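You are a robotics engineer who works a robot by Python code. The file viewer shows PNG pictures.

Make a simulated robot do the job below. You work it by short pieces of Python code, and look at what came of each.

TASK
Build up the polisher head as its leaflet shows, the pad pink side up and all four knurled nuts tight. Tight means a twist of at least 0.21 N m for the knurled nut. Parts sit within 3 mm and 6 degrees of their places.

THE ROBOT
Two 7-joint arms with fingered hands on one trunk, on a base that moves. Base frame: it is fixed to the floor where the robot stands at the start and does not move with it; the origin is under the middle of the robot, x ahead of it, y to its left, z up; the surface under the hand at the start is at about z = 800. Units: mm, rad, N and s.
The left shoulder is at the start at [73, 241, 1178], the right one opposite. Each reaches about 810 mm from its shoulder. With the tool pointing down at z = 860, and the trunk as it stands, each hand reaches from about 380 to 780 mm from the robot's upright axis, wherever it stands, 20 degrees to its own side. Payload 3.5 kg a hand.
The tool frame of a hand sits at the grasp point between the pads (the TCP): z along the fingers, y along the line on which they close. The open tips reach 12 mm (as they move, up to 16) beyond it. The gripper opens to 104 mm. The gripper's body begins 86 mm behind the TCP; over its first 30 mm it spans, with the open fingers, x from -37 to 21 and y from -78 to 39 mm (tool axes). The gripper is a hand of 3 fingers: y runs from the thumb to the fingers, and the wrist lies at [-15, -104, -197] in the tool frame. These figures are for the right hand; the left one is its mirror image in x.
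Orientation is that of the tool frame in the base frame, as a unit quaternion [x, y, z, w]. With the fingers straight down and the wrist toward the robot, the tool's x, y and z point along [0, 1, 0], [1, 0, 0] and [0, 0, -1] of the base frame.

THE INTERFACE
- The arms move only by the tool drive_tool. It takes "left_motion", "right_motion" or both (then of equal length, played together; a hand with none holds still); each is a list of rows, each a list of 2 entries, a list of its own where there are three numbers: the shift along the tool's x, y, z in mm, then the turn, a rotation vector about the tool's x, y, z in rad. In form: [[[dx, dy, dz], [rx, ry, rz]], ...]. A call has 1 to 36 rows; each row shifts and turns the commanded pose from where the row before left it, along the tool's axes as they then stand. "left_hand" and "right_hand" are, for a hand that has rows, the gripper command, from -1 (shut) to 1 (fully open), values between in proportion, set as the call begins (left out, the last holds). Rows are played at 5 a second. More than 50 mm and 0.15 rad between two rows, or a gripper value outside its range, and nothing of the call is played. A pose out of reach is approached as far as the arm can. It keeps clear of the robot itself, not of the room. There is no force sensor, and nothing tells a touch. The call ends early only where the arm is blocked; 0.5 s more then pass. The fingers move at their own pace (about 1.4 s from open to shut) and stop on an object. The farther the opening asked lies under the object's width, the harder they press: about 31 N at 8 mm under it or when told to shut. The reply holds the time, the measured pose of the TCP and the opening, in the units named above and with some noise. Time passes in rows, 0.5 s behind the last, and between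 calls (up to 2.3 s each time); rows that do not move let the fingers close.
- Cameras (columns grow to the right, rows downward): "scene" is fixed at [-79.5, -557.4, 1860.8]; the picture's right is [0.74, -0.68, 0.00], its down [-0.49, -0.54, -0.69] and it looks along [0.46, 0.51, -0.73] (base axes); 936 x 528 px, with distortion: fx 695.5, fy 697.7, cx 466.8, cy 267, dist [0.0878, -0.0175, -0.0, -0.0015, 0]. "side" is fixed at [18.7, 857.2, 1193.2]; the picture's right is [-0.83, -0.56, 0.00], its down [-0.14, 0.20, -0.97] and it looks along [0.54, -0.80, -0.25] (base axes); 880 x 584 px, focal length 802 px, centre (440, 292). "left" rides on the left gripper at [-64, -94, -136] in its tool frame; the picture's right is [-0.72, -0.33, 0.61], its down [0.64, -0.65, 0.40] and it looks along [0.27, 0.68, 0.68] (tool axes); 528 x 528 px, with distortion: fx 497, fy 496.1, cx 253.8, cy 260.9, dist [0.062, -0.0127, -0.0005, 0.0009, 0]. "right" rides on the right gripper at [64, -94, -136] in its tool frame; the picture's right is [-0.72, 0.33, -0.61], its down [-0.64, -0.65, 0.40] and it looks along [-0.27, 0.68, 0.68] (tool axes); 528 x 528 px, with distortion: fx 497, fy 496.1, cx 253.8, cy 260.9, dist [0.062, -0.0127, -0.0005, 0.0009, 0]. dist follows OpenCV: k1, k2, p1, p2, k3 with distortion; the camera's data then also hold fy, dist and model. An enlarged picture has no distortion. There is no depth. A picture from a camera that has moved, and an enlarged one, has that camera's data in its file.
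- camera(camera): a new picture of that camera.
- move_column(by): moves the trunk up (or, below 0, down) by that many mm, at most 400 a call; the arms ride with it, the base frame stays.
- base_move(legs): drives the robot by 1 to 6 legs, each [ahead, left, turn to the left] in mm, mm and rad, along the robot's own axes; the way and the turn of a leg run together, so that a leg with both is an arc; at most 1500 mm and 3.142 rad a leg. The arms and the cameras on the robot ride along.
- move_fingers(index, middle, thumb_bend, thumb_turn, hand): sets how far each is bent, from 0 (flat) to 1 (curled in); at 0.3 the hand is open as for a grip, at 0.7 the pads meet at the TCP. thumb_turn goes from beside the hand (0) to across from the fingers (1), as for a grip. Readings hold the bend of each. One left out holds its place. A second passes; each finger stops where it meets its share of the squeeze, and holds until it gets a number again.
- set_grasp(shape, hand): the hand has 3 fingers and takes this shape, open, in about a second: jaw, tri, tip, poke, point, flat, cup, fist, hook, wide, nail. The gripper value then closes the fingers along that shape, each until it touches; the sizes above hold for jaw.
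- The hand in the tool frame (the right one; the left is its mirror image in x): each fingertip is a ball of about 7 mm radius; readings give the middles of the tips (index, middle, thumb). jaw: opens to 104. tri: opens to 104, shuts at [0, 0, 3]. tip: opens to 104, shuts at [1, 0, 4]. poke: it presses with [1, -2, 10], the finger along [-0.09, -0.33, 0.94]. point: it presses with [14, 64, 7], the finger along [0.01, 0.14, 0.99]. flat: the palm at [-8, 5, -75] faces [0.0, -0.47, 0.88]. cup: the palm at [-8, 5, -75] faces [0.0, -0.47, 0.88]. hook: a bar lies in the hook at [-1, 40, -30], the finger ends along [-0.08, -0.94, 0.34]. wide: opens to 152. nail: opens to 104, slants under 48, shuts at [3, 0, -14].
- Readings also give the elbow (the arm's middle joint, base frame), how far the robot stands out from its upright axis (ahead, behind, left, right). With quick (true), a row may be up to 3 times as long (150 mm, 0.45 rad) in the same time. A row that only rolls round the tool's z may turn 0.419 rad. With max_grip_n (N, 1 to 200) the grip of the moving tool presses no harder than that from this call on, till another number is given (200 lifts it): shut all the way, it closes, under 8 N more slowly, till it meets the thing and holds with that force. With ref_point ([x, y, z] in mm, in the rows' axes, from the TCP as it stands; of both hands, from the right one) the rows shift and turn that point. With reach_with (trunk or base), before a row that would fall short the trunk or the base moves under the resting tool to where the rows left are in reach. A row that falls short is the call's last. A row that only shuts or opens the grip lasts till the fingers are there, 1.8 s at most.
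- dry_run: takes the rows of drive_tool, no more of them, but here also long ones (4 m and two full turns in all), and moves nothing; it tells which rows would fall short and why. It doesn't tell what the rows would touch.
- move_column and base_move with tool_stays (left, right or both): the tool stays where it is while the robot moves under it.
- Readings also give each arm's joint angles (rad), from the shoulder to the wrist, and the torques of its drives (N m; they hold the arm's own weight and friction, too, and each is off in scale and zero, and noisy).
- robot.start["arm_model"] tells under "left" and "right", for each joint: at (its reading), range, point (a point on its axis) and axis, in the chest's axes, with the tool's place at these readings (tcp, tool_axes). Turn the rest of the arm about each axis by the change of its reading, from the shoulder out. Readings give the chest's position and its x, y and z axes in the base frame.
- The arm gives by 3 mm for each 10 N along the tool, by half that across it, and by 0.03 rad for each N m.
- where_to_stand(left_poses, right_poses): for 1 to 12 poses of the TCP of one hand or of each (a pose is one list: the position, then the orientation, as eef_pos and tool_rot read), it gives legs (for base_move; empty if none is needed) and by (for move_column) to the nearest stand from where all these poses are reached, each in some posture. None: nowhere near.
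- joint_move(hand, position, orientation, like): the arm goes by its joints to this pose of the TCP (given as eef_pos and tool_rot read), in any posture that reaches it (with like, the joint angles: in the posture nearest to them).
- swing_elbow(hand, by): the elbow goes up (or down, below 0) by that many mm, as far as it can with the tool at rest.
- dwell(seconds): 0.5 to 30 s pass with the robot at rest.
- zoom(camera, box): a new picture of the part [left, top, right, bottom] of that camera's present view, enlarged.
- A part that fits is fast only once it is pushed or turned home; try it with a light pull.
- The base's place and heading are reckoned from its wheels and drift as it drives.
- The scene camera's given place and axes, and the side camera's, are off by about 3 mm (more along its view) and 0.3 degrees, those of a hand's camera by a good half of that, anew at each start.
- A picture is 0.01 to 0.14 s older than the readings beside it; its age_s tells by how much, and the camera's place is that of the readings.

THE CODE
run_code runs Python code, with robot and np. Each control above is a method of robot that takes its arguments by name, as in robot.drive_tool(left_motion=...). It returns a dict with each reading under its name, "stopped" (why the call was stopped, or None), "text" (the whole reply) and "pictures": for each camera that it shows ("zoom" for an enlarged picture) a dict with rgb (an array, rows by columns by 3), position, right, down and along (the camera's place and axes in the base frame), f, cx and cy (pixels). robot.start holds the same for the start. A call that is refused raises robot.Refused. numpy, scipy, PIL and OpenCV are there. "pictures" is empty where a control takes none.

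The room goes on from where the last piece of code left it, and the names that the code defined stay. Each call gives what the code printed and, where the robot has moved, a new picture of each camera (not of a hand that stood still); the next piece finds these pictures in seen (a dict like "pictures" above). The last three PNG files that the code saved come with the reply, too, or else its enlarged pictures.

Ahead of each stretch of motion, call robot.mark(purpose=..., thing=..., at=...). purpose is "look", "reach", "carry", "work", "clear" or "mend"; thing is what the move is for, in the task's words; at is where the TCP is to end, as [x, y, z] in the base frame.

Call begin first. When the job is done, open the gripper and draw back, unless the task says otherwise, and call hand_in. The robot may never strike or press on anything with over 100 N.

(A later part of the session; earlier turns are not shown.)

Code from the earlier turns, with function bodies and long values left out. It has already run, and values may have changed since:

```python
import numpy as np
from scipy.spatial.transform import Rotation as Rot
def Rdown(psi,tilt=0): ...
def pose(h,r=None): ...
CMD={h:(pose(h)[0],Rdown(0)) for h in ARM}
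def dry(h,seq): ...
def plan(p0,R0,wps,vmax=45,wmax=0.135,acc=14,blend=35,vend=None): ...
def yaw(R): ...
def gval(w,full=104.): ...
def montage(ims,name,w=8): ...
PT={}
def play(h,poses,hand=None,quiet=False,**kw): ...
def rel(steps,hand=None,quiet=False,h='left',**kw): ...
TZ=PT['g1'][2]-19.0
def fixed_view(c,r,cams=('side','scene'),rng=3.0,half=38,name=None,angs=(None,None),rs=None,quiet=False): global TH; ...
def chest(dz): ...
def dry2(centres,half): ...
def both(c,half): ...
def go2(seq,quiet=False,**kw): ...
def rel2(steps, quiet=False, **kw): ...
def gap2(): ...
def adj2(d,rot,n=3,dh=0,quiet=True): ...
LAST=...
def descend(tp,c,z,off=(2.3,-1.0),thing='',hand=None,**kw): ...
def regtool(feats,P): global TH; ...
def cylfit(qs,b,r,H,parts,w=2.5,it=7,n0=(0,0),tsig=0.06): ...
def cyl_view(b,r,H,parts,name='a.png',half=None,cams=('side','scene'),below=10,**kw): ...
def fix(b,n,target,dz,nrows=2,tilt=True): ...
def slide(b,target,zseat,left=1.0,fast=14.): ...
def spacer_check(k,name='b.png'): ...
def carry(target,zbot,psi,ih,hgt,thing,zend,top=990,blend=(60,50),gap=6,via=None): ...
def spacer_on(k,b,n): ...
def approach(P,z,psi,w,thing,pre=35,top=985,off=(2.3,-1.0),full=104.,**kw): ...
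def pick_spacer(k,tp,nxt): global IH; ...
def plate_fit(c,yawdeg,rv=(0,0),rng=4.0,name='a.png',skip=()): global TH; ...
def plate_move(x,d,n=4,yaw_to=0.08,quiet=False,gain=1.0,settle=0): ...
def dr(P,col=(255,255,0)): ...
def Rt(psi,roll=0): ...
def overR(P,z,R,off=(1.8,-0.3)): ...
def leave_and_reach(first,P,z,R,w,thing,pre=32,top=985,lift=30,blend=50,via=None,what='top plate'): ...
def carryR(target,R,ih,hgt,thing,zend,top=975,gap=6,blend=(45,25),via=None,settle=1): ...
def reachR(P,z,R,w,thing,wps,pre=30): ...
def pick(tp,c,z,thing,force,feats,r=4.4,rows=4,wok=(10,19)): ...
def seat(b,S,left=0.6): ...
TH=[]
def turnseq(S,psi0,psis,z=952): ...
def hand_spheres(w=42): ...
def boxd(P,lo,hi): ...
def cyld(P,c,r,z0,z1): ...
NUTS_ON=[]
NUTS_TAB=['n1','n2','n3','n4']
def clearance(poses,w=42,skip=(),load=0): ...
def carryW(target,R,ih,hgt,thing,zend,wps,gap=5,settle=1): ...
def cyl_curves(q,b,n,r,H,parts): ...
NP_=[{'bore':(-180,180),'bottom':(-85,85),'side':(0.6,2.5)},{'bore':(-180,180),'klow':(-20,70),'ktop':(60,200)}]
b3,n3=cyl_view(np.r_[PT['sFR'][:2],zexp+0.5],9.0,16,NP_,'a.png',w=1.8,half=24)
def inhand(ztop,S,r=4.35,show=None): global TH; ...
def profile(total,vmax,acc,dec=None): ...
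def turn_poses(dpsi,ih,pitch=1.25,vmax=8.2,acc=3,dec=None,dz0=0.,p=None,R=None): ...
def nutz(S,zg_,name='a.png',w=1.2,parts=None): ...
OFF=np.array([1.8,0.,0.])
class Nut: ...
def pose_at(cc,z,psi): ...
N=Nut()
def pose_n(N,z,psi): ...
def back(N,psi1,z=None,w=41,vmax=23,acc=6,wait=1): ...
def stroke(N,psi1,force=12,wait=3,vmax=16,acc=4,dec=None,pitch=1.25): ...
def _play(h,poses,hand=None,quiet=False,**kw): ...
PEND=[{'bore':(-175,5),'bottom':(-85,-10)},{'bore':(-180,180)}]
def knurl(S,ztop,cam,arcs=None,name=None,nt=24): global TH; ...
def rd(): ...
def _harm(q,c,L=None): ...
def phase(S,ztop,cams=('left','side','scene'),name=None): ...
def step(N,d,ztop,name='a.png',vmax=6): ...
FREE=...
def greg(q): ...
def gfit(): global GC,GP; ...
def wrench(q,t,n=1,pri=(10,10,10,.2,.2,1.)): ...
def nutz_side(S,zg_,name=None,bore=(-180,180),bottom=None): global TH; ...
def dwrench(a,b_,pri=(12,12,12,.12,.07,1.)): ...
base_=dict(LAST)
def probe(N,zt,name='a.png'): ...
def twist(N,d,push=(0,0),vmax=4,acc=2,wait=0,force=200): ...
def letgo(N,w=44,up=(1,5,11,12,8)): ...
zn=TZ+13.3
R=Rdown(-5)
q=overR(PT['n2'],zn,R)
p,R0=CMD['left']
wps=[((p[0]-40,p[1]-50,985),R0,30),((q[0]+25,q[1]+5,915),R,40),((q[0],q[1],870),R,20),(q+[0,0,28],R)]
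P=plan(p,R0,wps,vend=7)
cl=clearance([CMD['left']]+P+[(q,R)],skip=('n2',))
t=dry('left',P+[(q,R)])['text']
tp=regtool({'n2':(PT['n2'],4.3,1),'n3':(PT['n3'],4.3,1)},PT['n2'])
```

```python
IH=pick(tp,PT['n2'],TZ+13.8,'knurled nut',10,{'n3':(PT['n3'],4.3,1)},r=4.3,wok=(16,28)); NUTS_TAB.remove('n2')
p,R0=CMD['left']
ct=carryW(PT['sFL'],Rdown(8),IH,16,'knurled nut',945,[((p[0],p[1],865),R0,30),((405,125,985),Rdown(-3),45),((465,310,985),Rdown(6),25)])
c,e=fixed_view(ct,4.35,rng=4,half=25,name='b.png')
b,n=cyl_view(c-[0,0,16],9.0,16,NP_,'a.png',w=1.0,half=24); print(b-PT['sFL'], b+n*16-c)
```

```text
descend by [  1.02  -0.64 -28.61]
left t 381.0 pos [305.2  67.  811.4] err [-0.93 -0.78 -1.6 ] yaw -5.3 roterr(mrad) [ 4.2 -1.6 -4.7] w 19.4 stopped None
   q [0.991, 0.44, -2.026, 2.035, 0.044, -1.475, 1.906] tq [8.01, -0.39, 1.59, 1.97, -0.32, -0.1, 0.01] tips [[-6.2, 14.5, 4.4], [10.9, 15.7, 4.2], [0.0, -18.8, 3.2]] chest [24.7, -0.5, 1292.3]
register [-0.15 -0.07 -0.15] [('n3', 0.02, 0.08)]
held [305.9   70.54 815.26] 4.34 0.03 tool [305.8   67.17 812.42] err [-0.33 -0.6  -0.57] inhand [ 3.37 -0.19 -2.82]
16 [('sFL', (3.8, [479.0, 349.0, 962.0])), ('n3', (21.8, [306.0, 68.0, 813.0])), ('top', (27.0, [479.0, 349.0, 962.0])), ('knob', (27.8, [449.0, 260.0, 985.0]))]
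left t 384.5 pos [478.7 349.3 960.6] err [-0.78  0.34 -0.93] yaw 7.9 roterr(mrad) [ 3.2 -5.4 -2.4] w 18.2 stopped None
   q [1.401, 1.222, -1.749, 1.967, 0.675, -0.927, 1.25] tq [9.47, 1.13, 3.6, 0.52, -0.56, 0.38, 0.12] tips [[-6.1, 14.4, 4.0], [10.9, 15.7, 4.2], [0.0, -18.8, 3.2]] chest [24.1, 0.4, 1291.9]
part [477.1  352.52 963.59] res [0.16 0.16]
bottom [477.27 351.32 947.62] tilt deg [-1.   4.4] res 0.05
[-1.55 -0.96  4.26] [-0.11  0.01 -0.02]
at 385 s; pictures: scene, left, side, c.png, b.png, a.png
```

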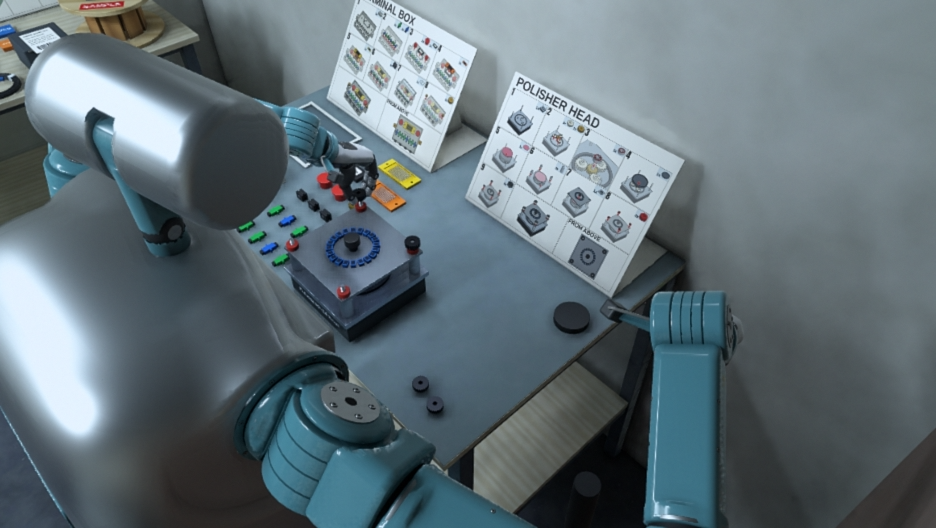

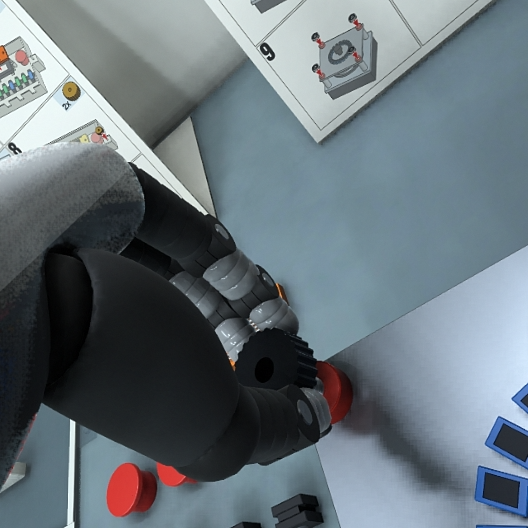

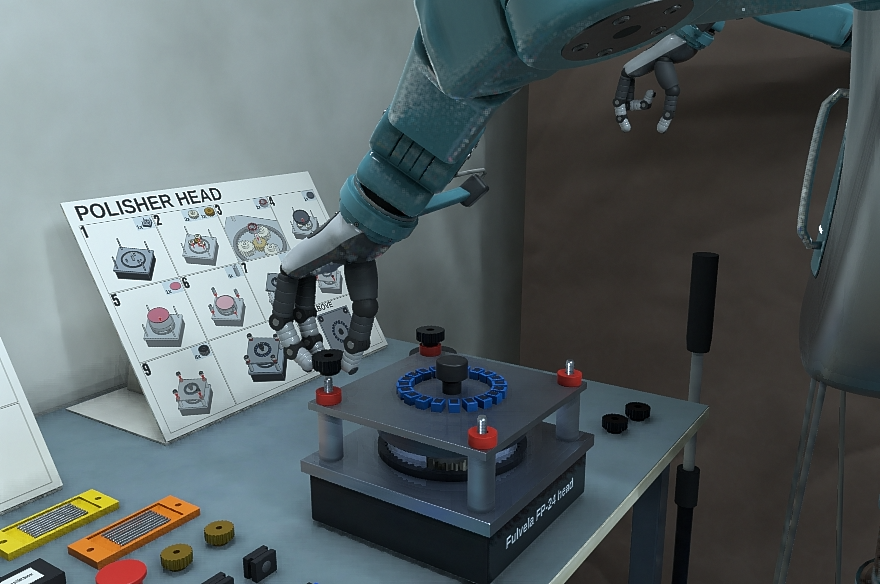

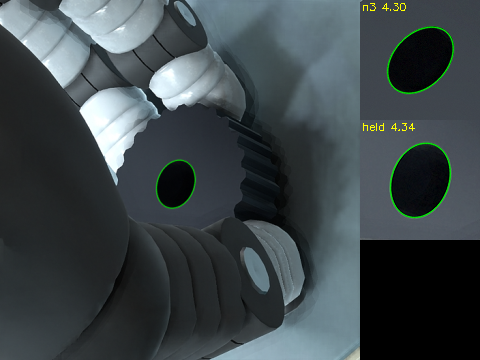

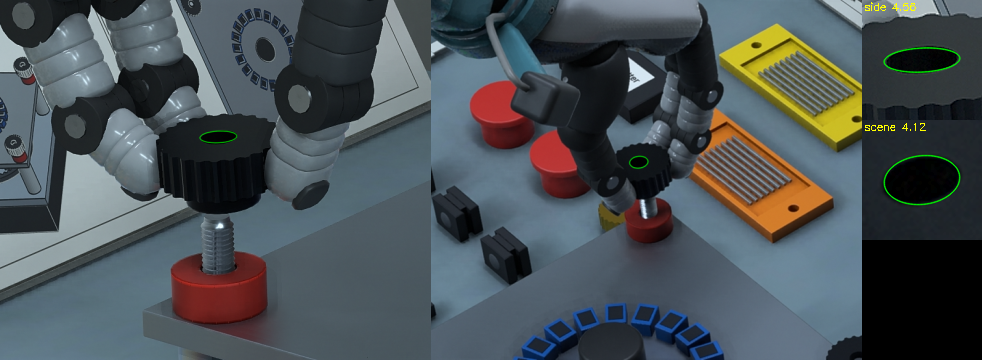

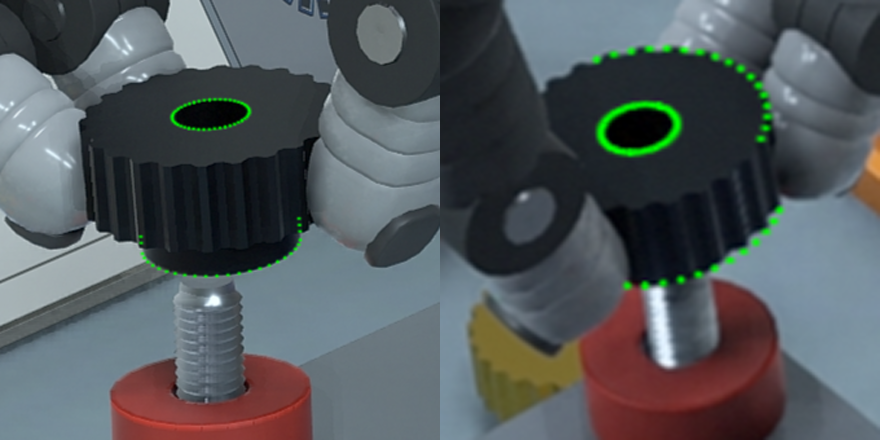

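```python
def square_and_slide(b,n,S,parts,push=0.5):
    bexp=fix(b,n,S,-(b[2]-S[2]-1.8),nrows=3)
    b1,n1=cyl_view(bexp,9.0,16,parts,'b.png',w=1.6,half=24); b1,n1=cyl_view(b1,9.0,16,parts,'b.png',w=0.8,half=24); d=S-b1; print('after fix',b1-S)
    assert np.linalg.norm(d[:2])<2.2 and np.degrees(np.linalg.norm(n1[:2]))<3.5
    total=b1[2]-933.95+push; first=max(b1[2]-S[2]-1.2,0.3); rest=total-first
    rel([(d[0],d[1],-first)]+[(0,0,-rest*x) for x in (0.17,0.2,0.26,0.23,0.14)])
    b3,n3=cyl_view(np.r_[S[:2],934.0],9.0,16,parts,'a.png',w=1.6,half=24); print('on thread',b3-S,'gap',b3[2]-930.2)
    wrench(LAST['left_joint angles'],LAST['left_joint torques'],pri=(12,12,12,.12,.07,1.)); return b3,n3
b3,n3=square_and_slide(b,n,PT['sFL'],NP_)
print(phase(PT['sFL'],b3[2]+16))
```

```text
bottom [479.77 352.99 945.69] tilt deg [ 0.1 -3.5] res 0.06
bottom [479.66 352.98 945.68] tilt deg [ 0.3 -3.5] res 0.04
after fix [0.84 0.7  2.33]
Traceback (most recent call last):
  File "code151", line 9, in <module>
    b3,n3=square_and_slide(b,n,PT['sFL'],NP_)
          ~~~~~~~~~~~~~~~~^^^^^^^^^^^^^^^^^^^
  File "code151", line 4, in square_and_slide
    assert np.linalg.norm(d[:2])<2.2 and np.degrees(np.linalg.norm(n1[:2]))<3.5
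           ^^^^^^^^^^^^^^^^^^^^^^^^^^^^^^^^^^^^^^^^^^^^^^^^^^^^^^^^^^^^^^^^^^^^
AssertionError
at 385 s; pictures: scene, left, side, b.png
```

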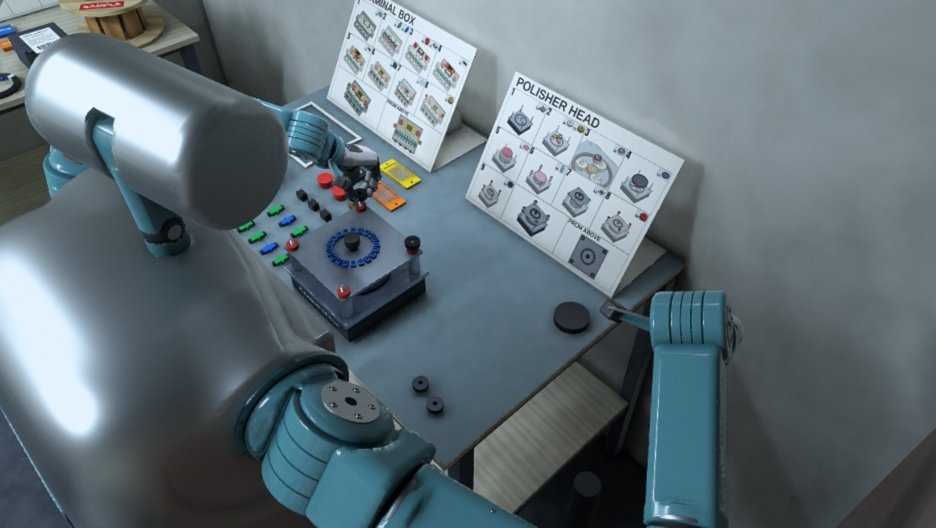

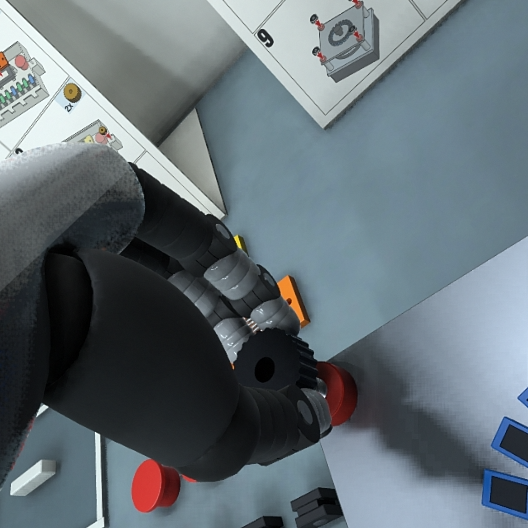

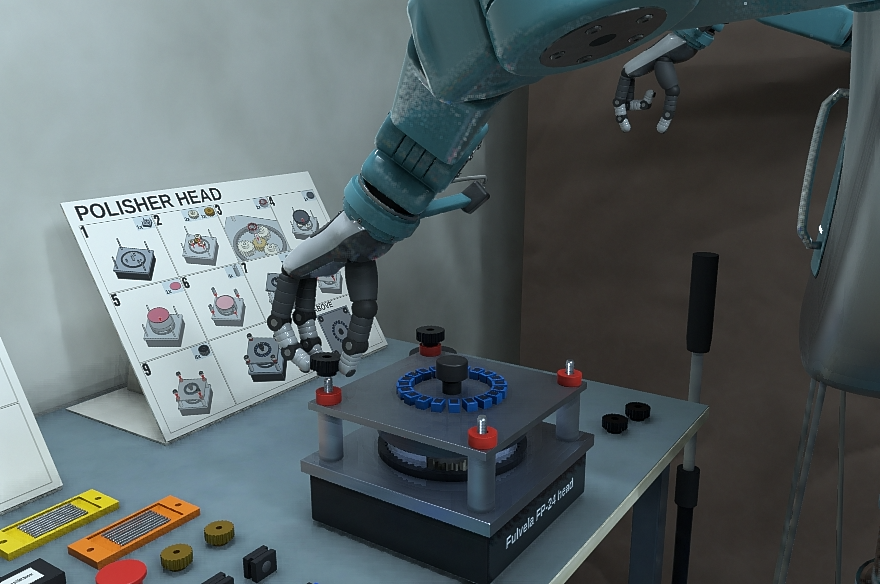

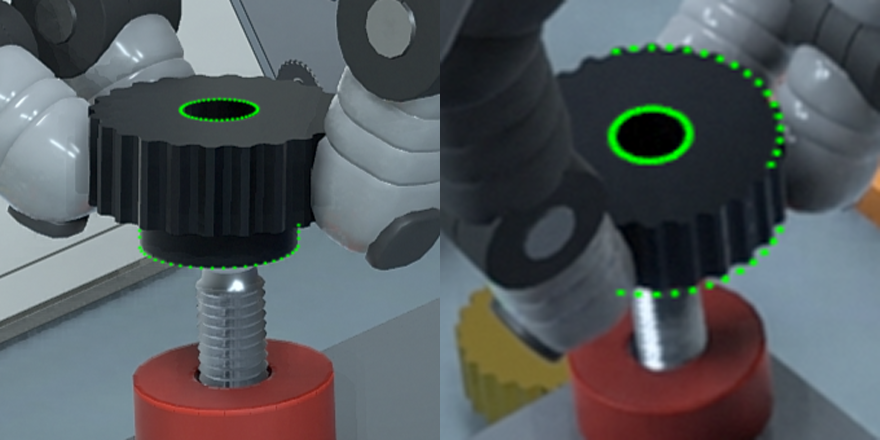

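```python
def enter(b,n,S,parts,push=0.5,gain=1.0):
    p,R=CMD['left']; rot=np.cross(n,[0,0,1.])*gain; d=np.r_[(S-b)[:2],0]; gap=b[2]-S[2]; total=b[2]-933.95+push; first=max(gap-1.3,0.3); rest=total-first; out=[]
    for t in (0.6,1.0):
        Rr=Rot.from_rotvec(rot*t).as_matrix(); out.append((b+Rr@(p-b)+d*t-[0,0,first*t],Rr@R))
    for x in np.cumsum((0.15,0.19,0.26,0.25,0.15)): out.append((out[1][0]-[0,0,rest*x],out[1][1]))
    play('left',out)
    b3,n3=cyl_view(np.r_[S[:2],934.0],9.0,16,parts,'a.png',w=1.6,half=24); print('on thread',b3-S,'gap',b3[2]-930.2)
    wrench(LAST['left_joint angles'],LAST['left_joint torques'],pri=(12,12,12,.12,.07,1.)); return b3,n3
b1,n1=cyl_view(np.array([479.66,352.98,945.68]),9.0,16,NP_,None,w=0.8,half=24)
b3,n3=enter(b1,n1,PT['sFL'],NP_)
print(phase(PT['sFL'],b3[2]+16))
```

```text
bottom [479.66 352.96 945.68] tilt deg [ 0.3 -3.5] res 0.04
left t 387.2 pos [480.7 347.7 947.6] err [ 0.35 -1.28  0.79] yaw 7.9 roterr(mrad) [ 5.  -6.  -2.1] w 19.0 stopped None
   q [1.368, 1.192, -1.747, 1.934, 0.646, -0.925, 1.262] tq [8.6, 1.35, 3.24, 1.37, -0.15, 0.44, 0.16] tips [[-6.1, 14.4, 4.0], [11.3, 16.1, 3.2], [0.0, -18.8, 2.2]] chest [24.1, 0.4, 1291.9]
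bottom [478.91 352.41 933.96] tilt deg [0.  0.2] res 0.04
on thread [ 0.09  0.13 -9.4 ] gap 3.7606548542879636
   on the nut (tool axes): F [-1.  -2.5 -1.2] M [-0.   -0.01 -0.04] +- 0.05  r [-0.88 -0.09  0.02  0.93  0.39  0.11  0.06]
{'ih': [4.8, 0.2, -1.2], 'left': (14.1, 0.121), 'side': (14.5, 0.1), 'scene': (14.4, 0.051)}
at 387 s; pictures: scene, left, side, a.png
```

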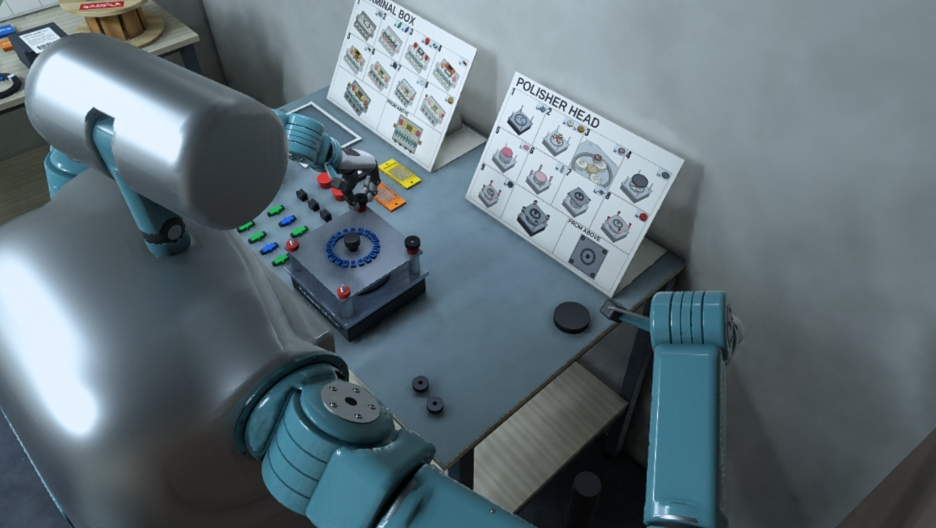

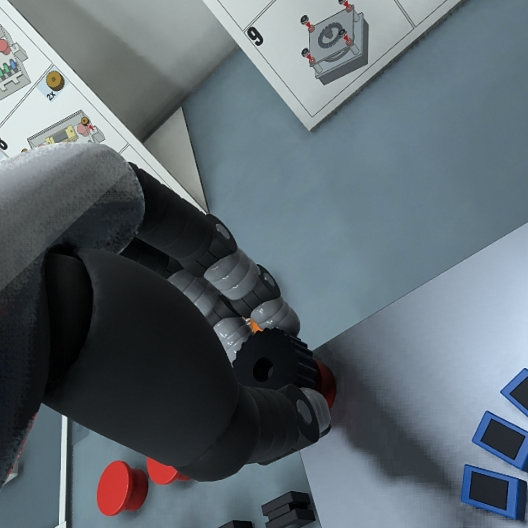

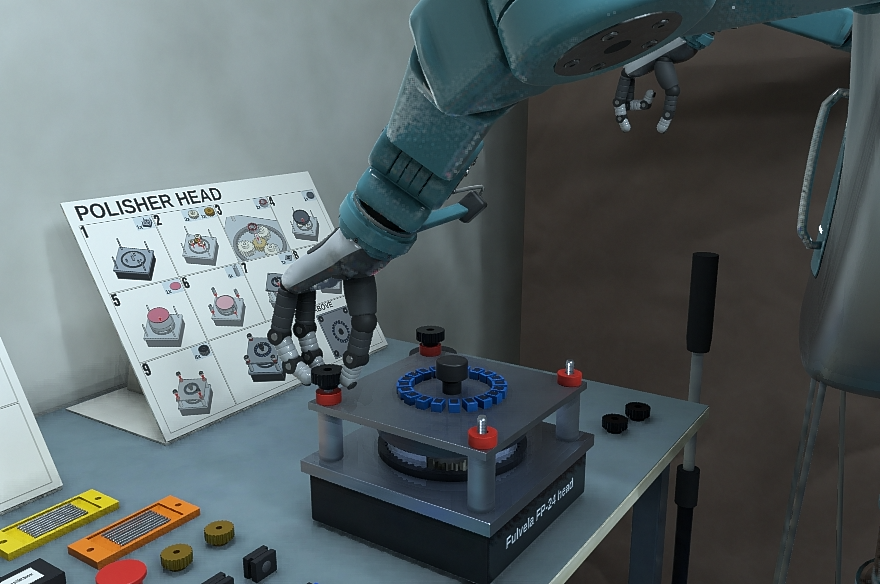

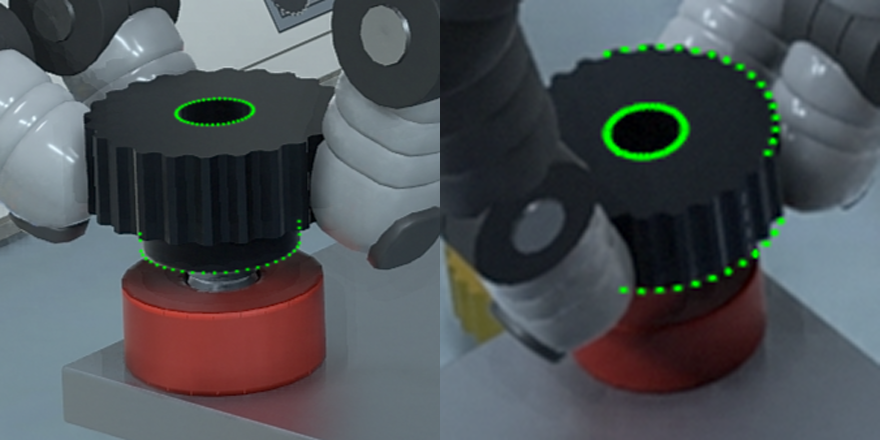

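```python
def pose_n(N,z,psi):
    ps=sorted(N.err); e=np.array([np.interp(psi,ps,[N.err[k][i] for k in ps]) for i in range(3)])
    R=Rdown(psi); return (np.r_[N.S[:2],z]-R@np.r_[getattr(N,'off',OFF[:2]),0]-e,R)
def first_stroke(N,psi1,off,vmax=13,acc=3,push=0.4):
    p0,R0=CMD['left']; N.psi=yaw(R0) if not hasattr(N,'psi') else N.psi; N.off=np.array(off); N.z=p0[2]-push; N.turned=0
    e=np.r_[N.S[:2],N.z]-Rdown(N.psi)@np.r_[N.off,0]-p0; e[2]=0; print('err now',e); N.err={N.psi:e,N.psi-90:np.r_[e[:2]*.5+[-.4,0],0]}
    A=profile(psi1-N.psi,vmax,acc); rv=Rot.from_matrix(R0@Rdown(N.psi).T).as_rotvec(); P=[]
    for k,x in enumerate(A):
        p,R=pose_n(N,N.z+1.25*x/360,N.psi+x); t=max(0,1-(k+1)/2); P.append((p,Rot.from_rotvec(rv*t).as_matrix()@R))
    d=dry('left',P)
    if 'short' in d['text']: print(d['text']); raise RuntimeError('short')
    robot.mark(purpose='work',thing='knurled nut',at=P[-1][0].tolist()); play('left',P)
    N.z+=1.25*(psi1-N.psi)/360; N.turned=N.psi-psi1; N.psi=psi1; N.off=OFF[:2]
N1=N; N=Nut(); N.S=PT['sFL']; N.psi=8.
first_stroke(N,-160,(4.0,-0.5)); wrench(LAST['left_joint angles'],LAST['left_joint torques'],pri=(12,12,12,.12,.07,1.))
z1=nutz(N.S,b3[2]-0.58,parts=PEND)
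print(dry('left',[pose_n(N,947,x) for x in range(-140,181,20)])['text'][:300])
```

```text
err now [-0.48 -0.6   0.  ]
left t 391.0 pos [477.  356.5 946.9] err [-0.62  0.34  1.07] yaw -159.8 roterr(mrad) [-2.1  3.9  3.6] w 17.5 stopped None
   q [1.428, 0.525, -1.756, 0.597, 1.969, -1.852, -2.726] tq [15.56, -0.35, 1.77, 0.09, 1.18, -0.03, -0.05] tips [[-6.1, 14.4, 4.0], [11.1, 14.5, 3.0], [-0.6, -18.9, 2.9]] chest [24.9, -0.5, 1291.0]
   on the nut (tool axes): F [ 3.8 -0.  -0.3] M [-0.01  0.06 -0.05] +- 0.05  r [ 0.88 -0.78  0.57  0.89  0.92  0.37 -0.15]
bottom [478.67 352.44 933.4 ] tilt deg [0.8 0. ] res 0.04
nut off [-0.15  0.17] gap 3.2
left hand would fall short: row 16, 17 (row 16: joint 6, 7 at its end (1 is at the shoulder); short by 1.0 mm and 0.209 rad; another posture of the arm reaches the last pose; with reach_with the robot looks for a place from which the rows are in reach)
left fingertips at the last pose, as now bent (
at 391 s; pictures: scene, left, side, a.png
```

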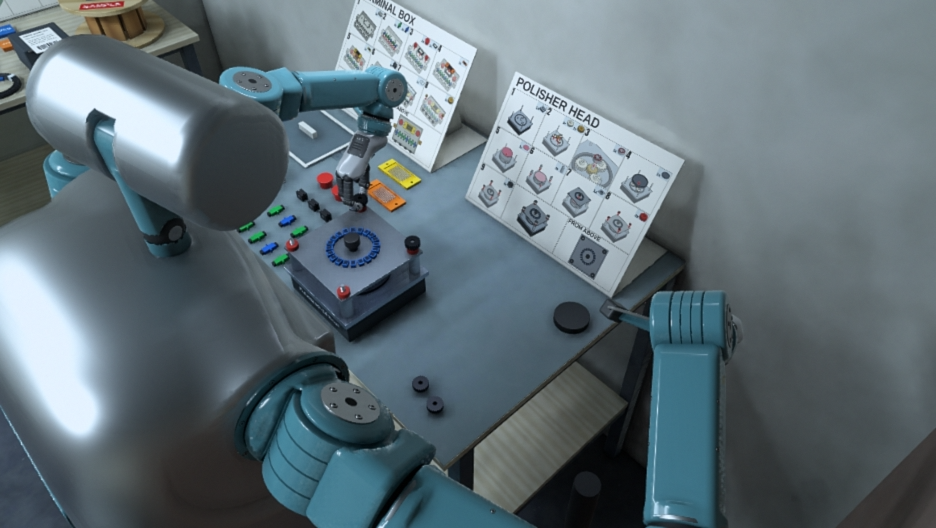

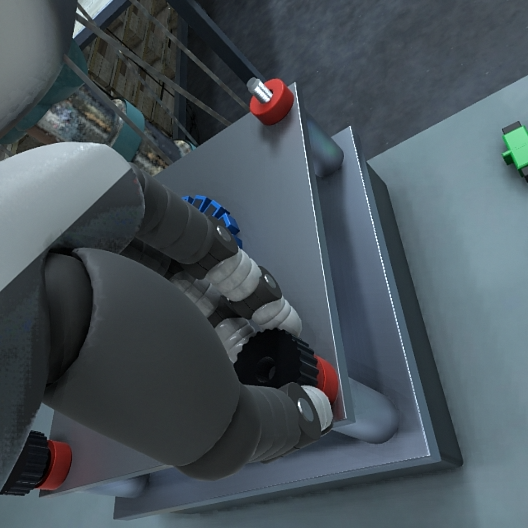

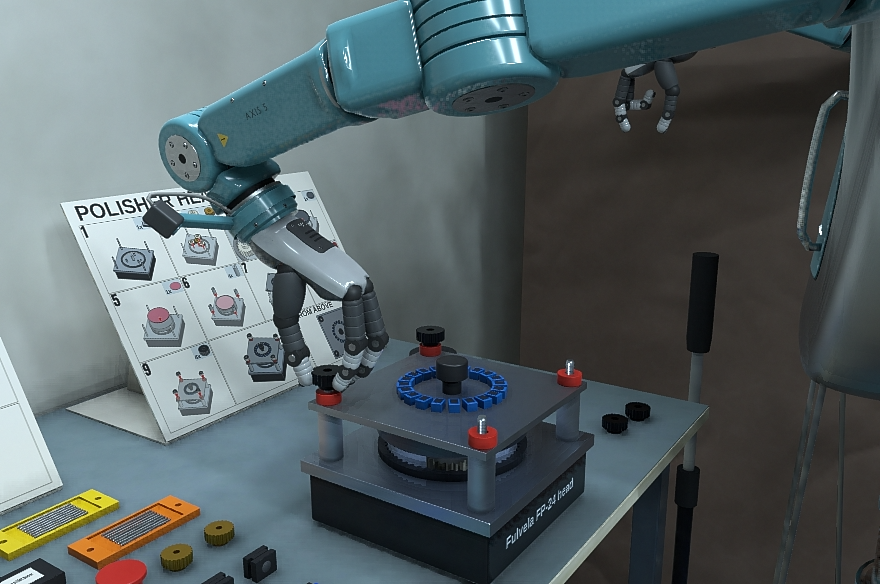

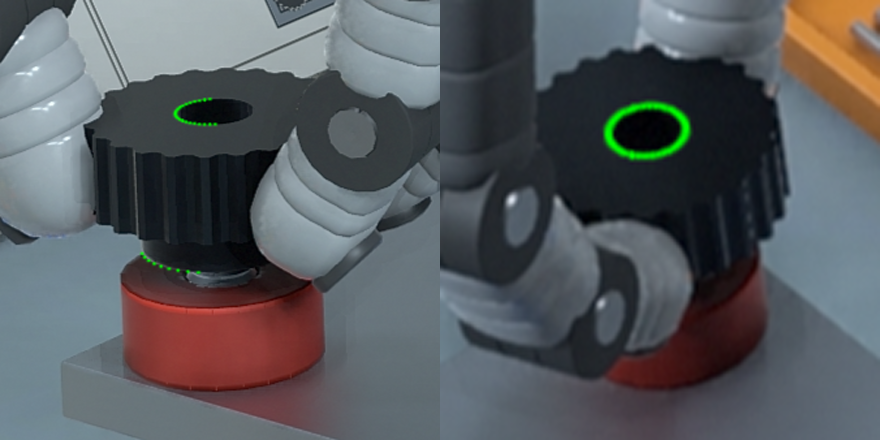

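```python
def learn(N):
    e=pose('left')[0]-CMD['left'][0]; N.err[N.psi]=e if N.psi not in N.err else (np.array(N.err[N.psi])+e)/2
    FREE.append((LAST['left_joint angles'],LAST['left_joint torques']))
def rundown(N,z,hi,lo,n,parts):
    for k in range(n):
        back(N,hi,z=z+16-2.0); learn(N); stroke(N,lo)
        wrench(LAST['left_joint angles'],LAST['left_joint torques'],pri=(12,12,12,.12,.07,1.))
        ze=z-1.25*(hi-lo)/360; z=nutz(N.S,ze,'abc'[k%3]+'.png',parts=parts); assert abs(z-ze)<0.3, 'did not sink as expected'
    return z
N.err={-160:(-1.0,-0.3,0.8),0:(-0.7,-0.5,0.6),132:(-1.0,-1.0,1.0)}
z2=rundown(N,z1,132,-165,3,PEND); print(N.turned)
```

```text
left t 396.1 pos [480.9 354.8 947.1] err [-0.26  0.32  0.7 ] yaw 132.2 roterr(mrad) [3.7 1.4 3.5] w 41.1 stopped None
   q [1.347, 0.607, -1.559, 1.166, 1.237, -1.96, 2.873] tq [14.33, 0.45, 2.31, 0.03, -0.21, -0.41, 0.05] tips [[-5.7, 27.4, 3.9], [10.3, 27.1, 3.9], [-0.3, -28.9, 2.7]] chest [25.8, -0.2, 1290.3]
left t 402.3 pos [477.7 354.1 945.8] err [-1.66 -0.21  0.23] yaw -164.9 roterr(mrad) [-1.2 -1.6  2. ] w 20.7 stopped None
   q [1.454, 0.49, -1.859, 0.578, 2.011, -1.841, -2.813] tq [16.26, -1.24, 1.61, -0.61, 1.13, 0.14, -0.13] tips [[-5.8, 16.1, 2.4], [11.4, 17.2, 3.5], [-2.5, -18.1, 3.2]] chest [23.9, 0.9, 1291.8]
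   on the nut (tool axes): F [ 4.3 -1.4 -0.5] M [-0.01  0.05  0.02] +- 0.05  r [ 1.4  -1.5   0.59  0.49  0.93  0.55 -0.23]
bottom [478.49 352.47 932.48] tilt deg [1.6 0.3] res 0.06
nut off [-0.33  0.2 ] gap 2.28
left t 407.7 pos [481.  353.  945.9] err [ 0.21 -0.81  0.27] yaw 132.1 roterr(mrad) [ 1.4 -3.7  1.6] w 40.3 stopped None
   q [1.388, 0.607, -1.632, 1.173, 1.292, -1.927, 2.887] tq [14.12, 0.99, 2.26, 0.34, -0.16, -0.47, 0.13] tips [[-5.7, 27.7, 4.4], [10.9, 28.2, 3.8], [-0.8, -29.0, 3.3]] chest [24.3, -0.7, 1291.1]
left t 414.1 pos [479.5 353.3 944.8] err [ 0.14 -1.01  0.15] yaw -164.6 roterr(mrad) [ 1.6 -1.2  6.4] w 19.9 stopped None
   q [1.457, 0.482, -1.883, 0.571, 2.03, -1.833, -2.813] tq [15.55, -0.22, 1.01, -0.7, 0.62, -0.51, -0.02] tips [[-6.6, 17.6, 3.7], [10.7, 16.3, 3.8], [-1.4, -17.6, 2.5]] chest [24.8, -0.9, 1291.1]
   on the nut (tool axes): F [ 1.5  0.6 -1.1] M [0.   0.02 0.07] +- 0.05  r [ 0.66 -0.45  0.03  0.47  0.42 -0.1  -0.12]
bottom [478.62 352.5  931.44] tilt deg [ 0.9 -0.1] res 0.05
nut off [-0.2   0.23] gap 1.24
left t 419.4 pos [478.8 353.8 943.8] err [-1.57 -0.25 -1.08] yaw 132.2 roterr(mrad) [-0.7  1.9  3.5] w 39.1 stopped None
   q [1.391, 0.606, -1.648, 1.164, 1.306, -1.916, 2.883] tq [15.01, 0.41, 2.42, 0.03, -0.29, -0.38, 0.07] tips [[-5.9, 26.7, 4.5], [11.0, 26.6, 3.7], [-0.1, -27.8, 3.3]] chest [25.2, 0.7, 1290.4]
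left t 424.9 pos [478.7 354.8 943.9] err [-0.66  0.49  0.29] yaw -164.7 roterr(mrad) [-4.  -2.   4.8] w 21.2 stopped None
   q [1.459, 0.485, -1.885, 0.569, 2.032, -1.834, -2.824] tq [14.73, -2.31, 1.65, 0.05, 1.71, 0.07, -0.16] tips [[-5.8, 17.6, 4.7], [11.1, 18.4, 4.0], [-1.3, -16.6, 3.0]] chest [24.8, 1.1, 1290.0]
   on the nut (tool axes): F [6.3 0.9 1.7] M [-0.01  0.06 -0.03] +- 0.05  r [-0.16 -2.54  0.68  1.23  1.51  0.48 -0.26]
bottom [478.57 352.51 930.45] tilt deg [ 0.7 -0.1] res 0.04
nut off [-0.25  0.24] gap 0.25
1059.0
at 425 s; pictures: scene, left, side, a.png, b.png, c.png
```

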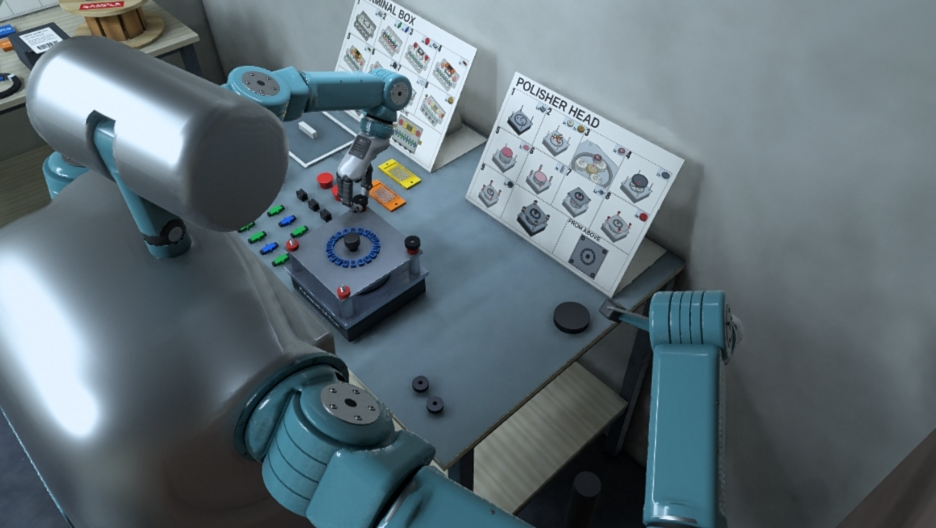

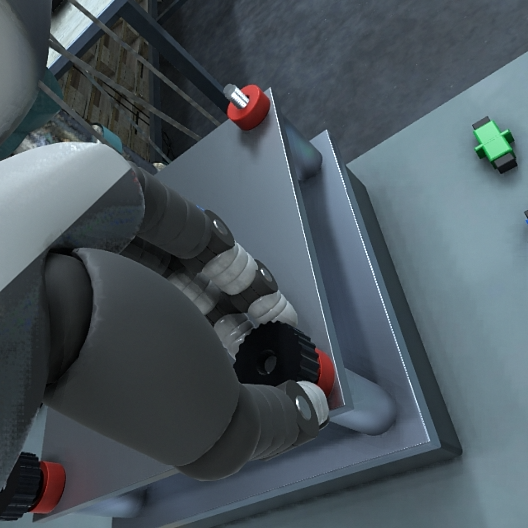

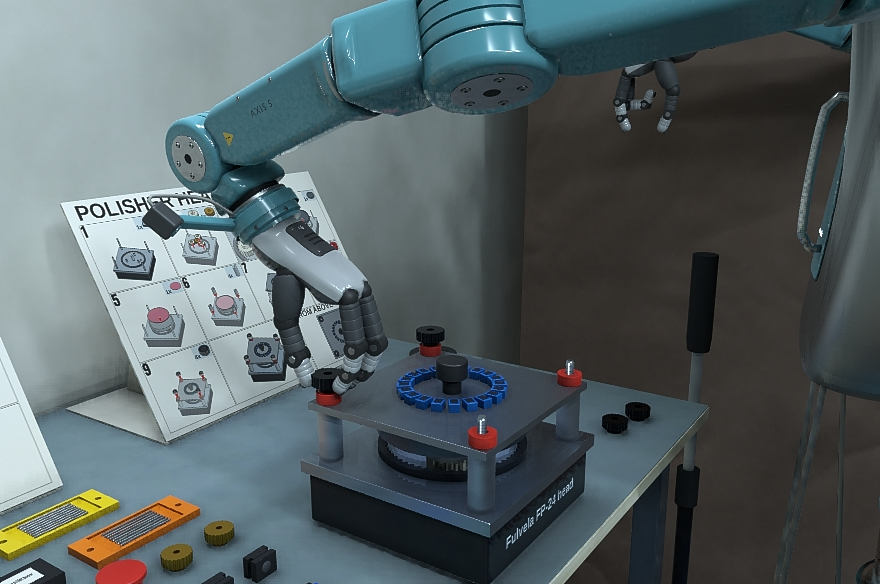

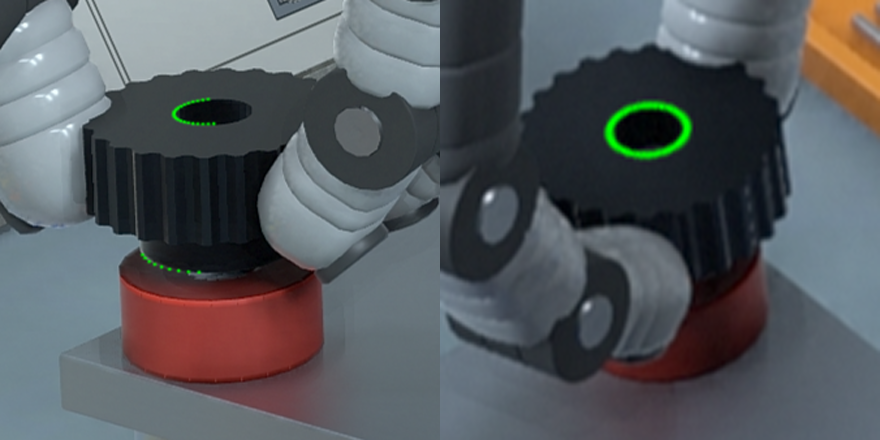

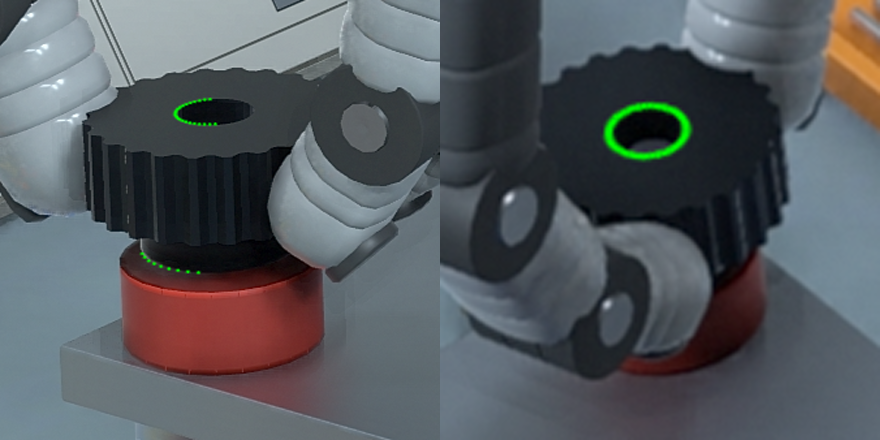

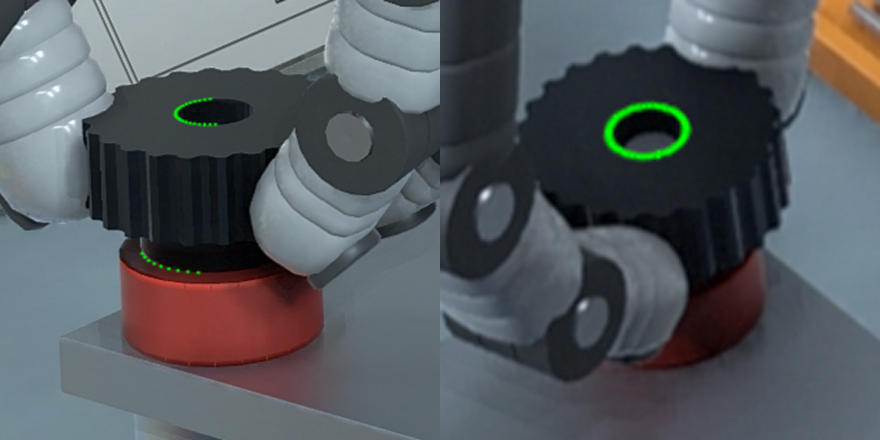

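```python
gfit()
back(N,138,z=z2+16-2.2); learn(N); base_=dict(LAST); print(N.err)
o=phase(N.S,z2+16,cams=('left',)); print(o)
N.err[0]=(-0.9,-0.6,0.5); N.err[-60]=(-0.9,-0.5,0.5)
stroke(N,3,force=200,wait=4,vmax=12,acc=3,dec=2); print('if followed',(o['left'][0]-135)%15)
probe(N,z2+16-0.47); z3=nutz(N.S,z2-0.47,None); nutz_side(N.S,z3)
```

```text
residual per joint [0.34 0.28 0.17 0.2  0.06 0.04 0.03]
left t 430.6 pos [480.3 353.1 944. ] err [-0.61 -0.92 -0.51] yaw 137.9 roterr(mrad) [ 4.5 -0.2 -1.7] w 40.8 stopped None
   q [1.372, 0.578, -1.621, 1.084, 1.326, -1.927, 2.93] tq [15.14, 1.28, 2.06, 0.18, -0.33, -0.4, 0.04] tips [[-6.4, 27.6, 3.9], [10.6, 27.9, 3.4], [0.6, -28.8, 2.2]] chest [24.4, -0.7, 1292.3]
{-160: (-1.0, -0.3, 0.8), 0: (-0.7, -0.5, 0.6), 132: array([-0.89, -0.41, -0.26]), 138: array([-0.61, -0.92, -0.51])}
{'ih': [1.7, 1.8, -2.4], 'left': (6.6, 0.173)}
left t 435.8 pos [478.5 349.7 941. ] err [-1.32 -1.37 -2.3 ] yaw 3.4 roterr(mrad) [ 1.5 -1.4  7. ] w 18.2 stopped None
   q [1.588, 1.196, -2.026, 1.922, 0.667, -0.771, 1.265] tq [10.65, 1.08, 3.23, -0.84, -0.88, 0.24, -0.16] tips [[-5.5, 15.3, 2.9], [10.7, 15.4, 3.9], [-3.6, -15.5, 1.7]] chest [25.3, -0.1, 1289.3]
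if followed 6.599999999999994
{'ih': [2.5, 0.8, -2.8], 'left': (10.0, 0.096), 'side': (10.1, 0.104), 'scene': (12.2, 0.061)}
   on the nut (tool axes): F [1.9 1.8 0.4] M [-0.01 -0.04  0.27] +- 0.05  r [ 0.67  1.15  0.11 -1.07 -0.44 -0.1  -0.25]
bottom [478.7  352.44 929.97] tilt deg [ 0.5 -0.2] res 0.04
nut off [-0.13  0.17] gap -0.23
gap -0.309 res 0.08
at 436 s; pictures: scene, left, side, a.png, b.png, c.png
```

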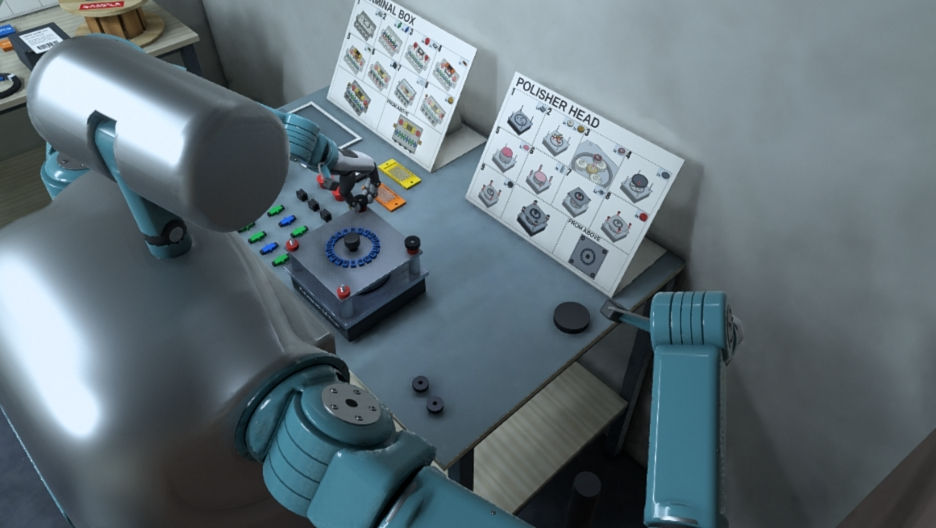

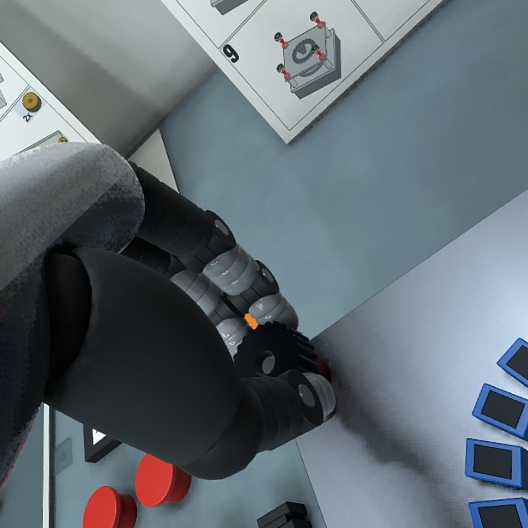

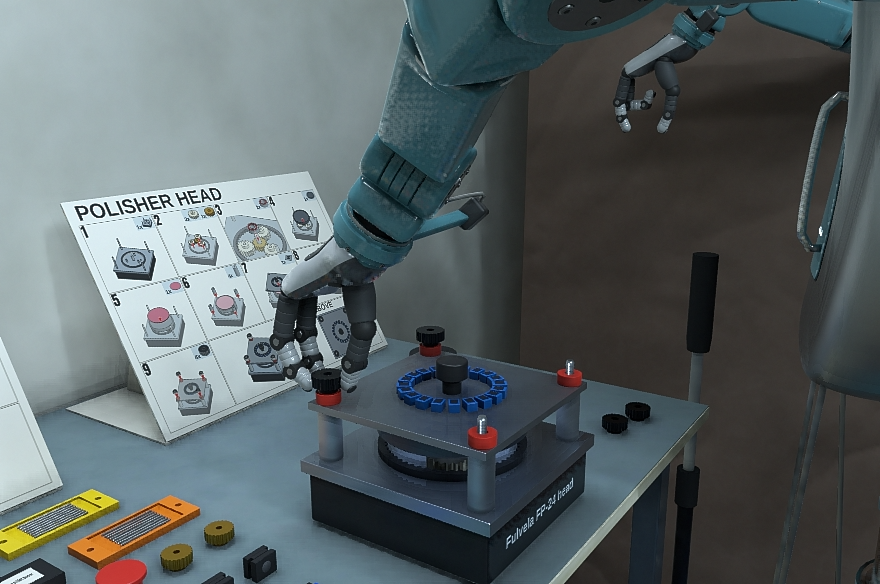

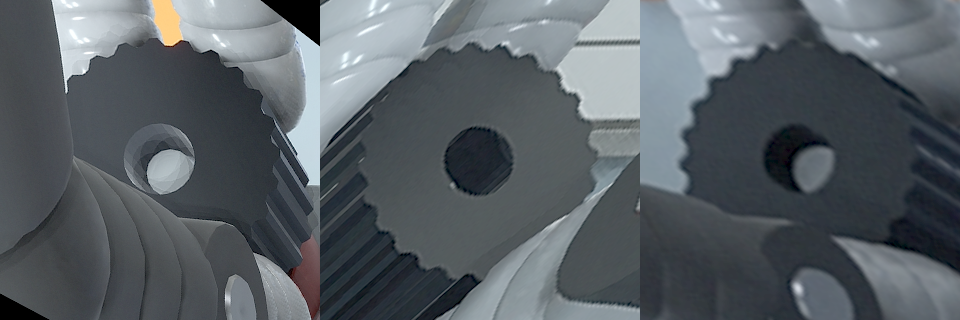

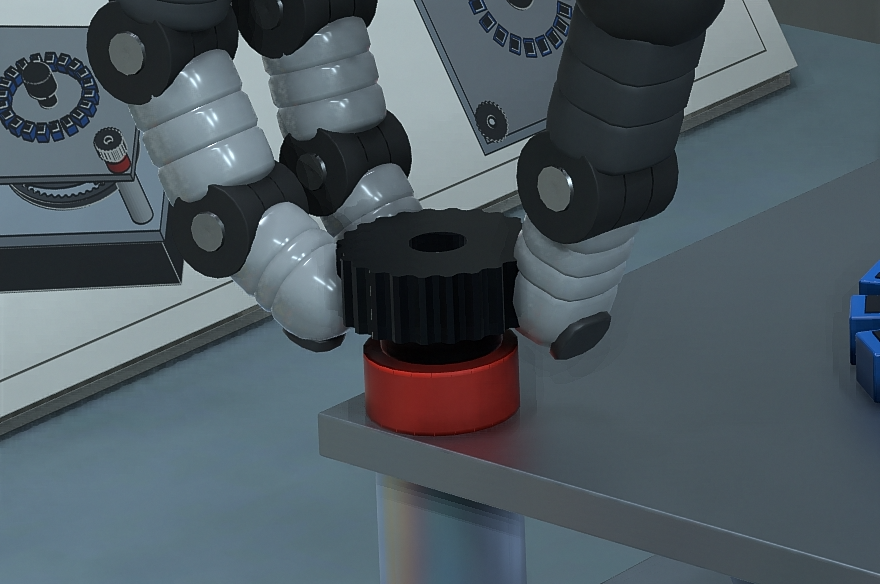

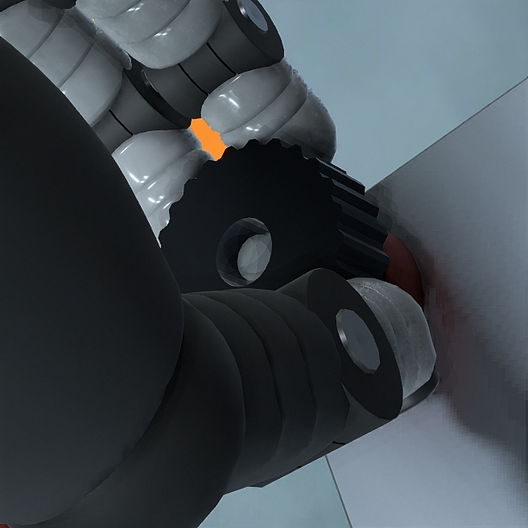

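```python
twist(N,13,vmax=5); probe(N,z3+16-0.03); z4=nutz(N.S,z3-0.03,None); nutz_side(N.S,z4)
```

```text
left t 437.5 pos [483.5 343.3 944. ] err [ 4.09 -7.78  0.74] yaw -10.7 roterr(mrad) [ -1.  -11.3 -12.4] w 7.1 stopped None
   q [1.669, 1.204, -2.119, 1.862, 0.822, -0.557, 0.939] tq [6.63, 5.37, 0.12, -3.15, -0.65, -2.4, -0.33] tips [[-6.0, 7.9, 2.1], [9.3, 8.4, 3.6], [-8.5, 6.8, -5.7]] chest [26.7, -1.2, 1290.9]
{'ih': [8.0, -6.3, -1.1], 'left': (8.6, 0.112), 'side': (7.6, 0.151), 'scene': (6.8, 0.036)}
   on the nut (tool axes): F [10.3 -9.6 -1.5] M [-0.02  0.03 -0.08] +- 0.05  r [-3.42  6.06 -3.03 -3.23 -0.37 -2.9  -0.42]
bottom [479.21 352.46 929.9 ] tilt deg [-0.6 -0.4] res 0.07
nut off [0.39 0.19] gap -0.3
gap -0.342 res 0.1
at 438 s; pictures: scene, left, side, a.png, b.png, c.png
```

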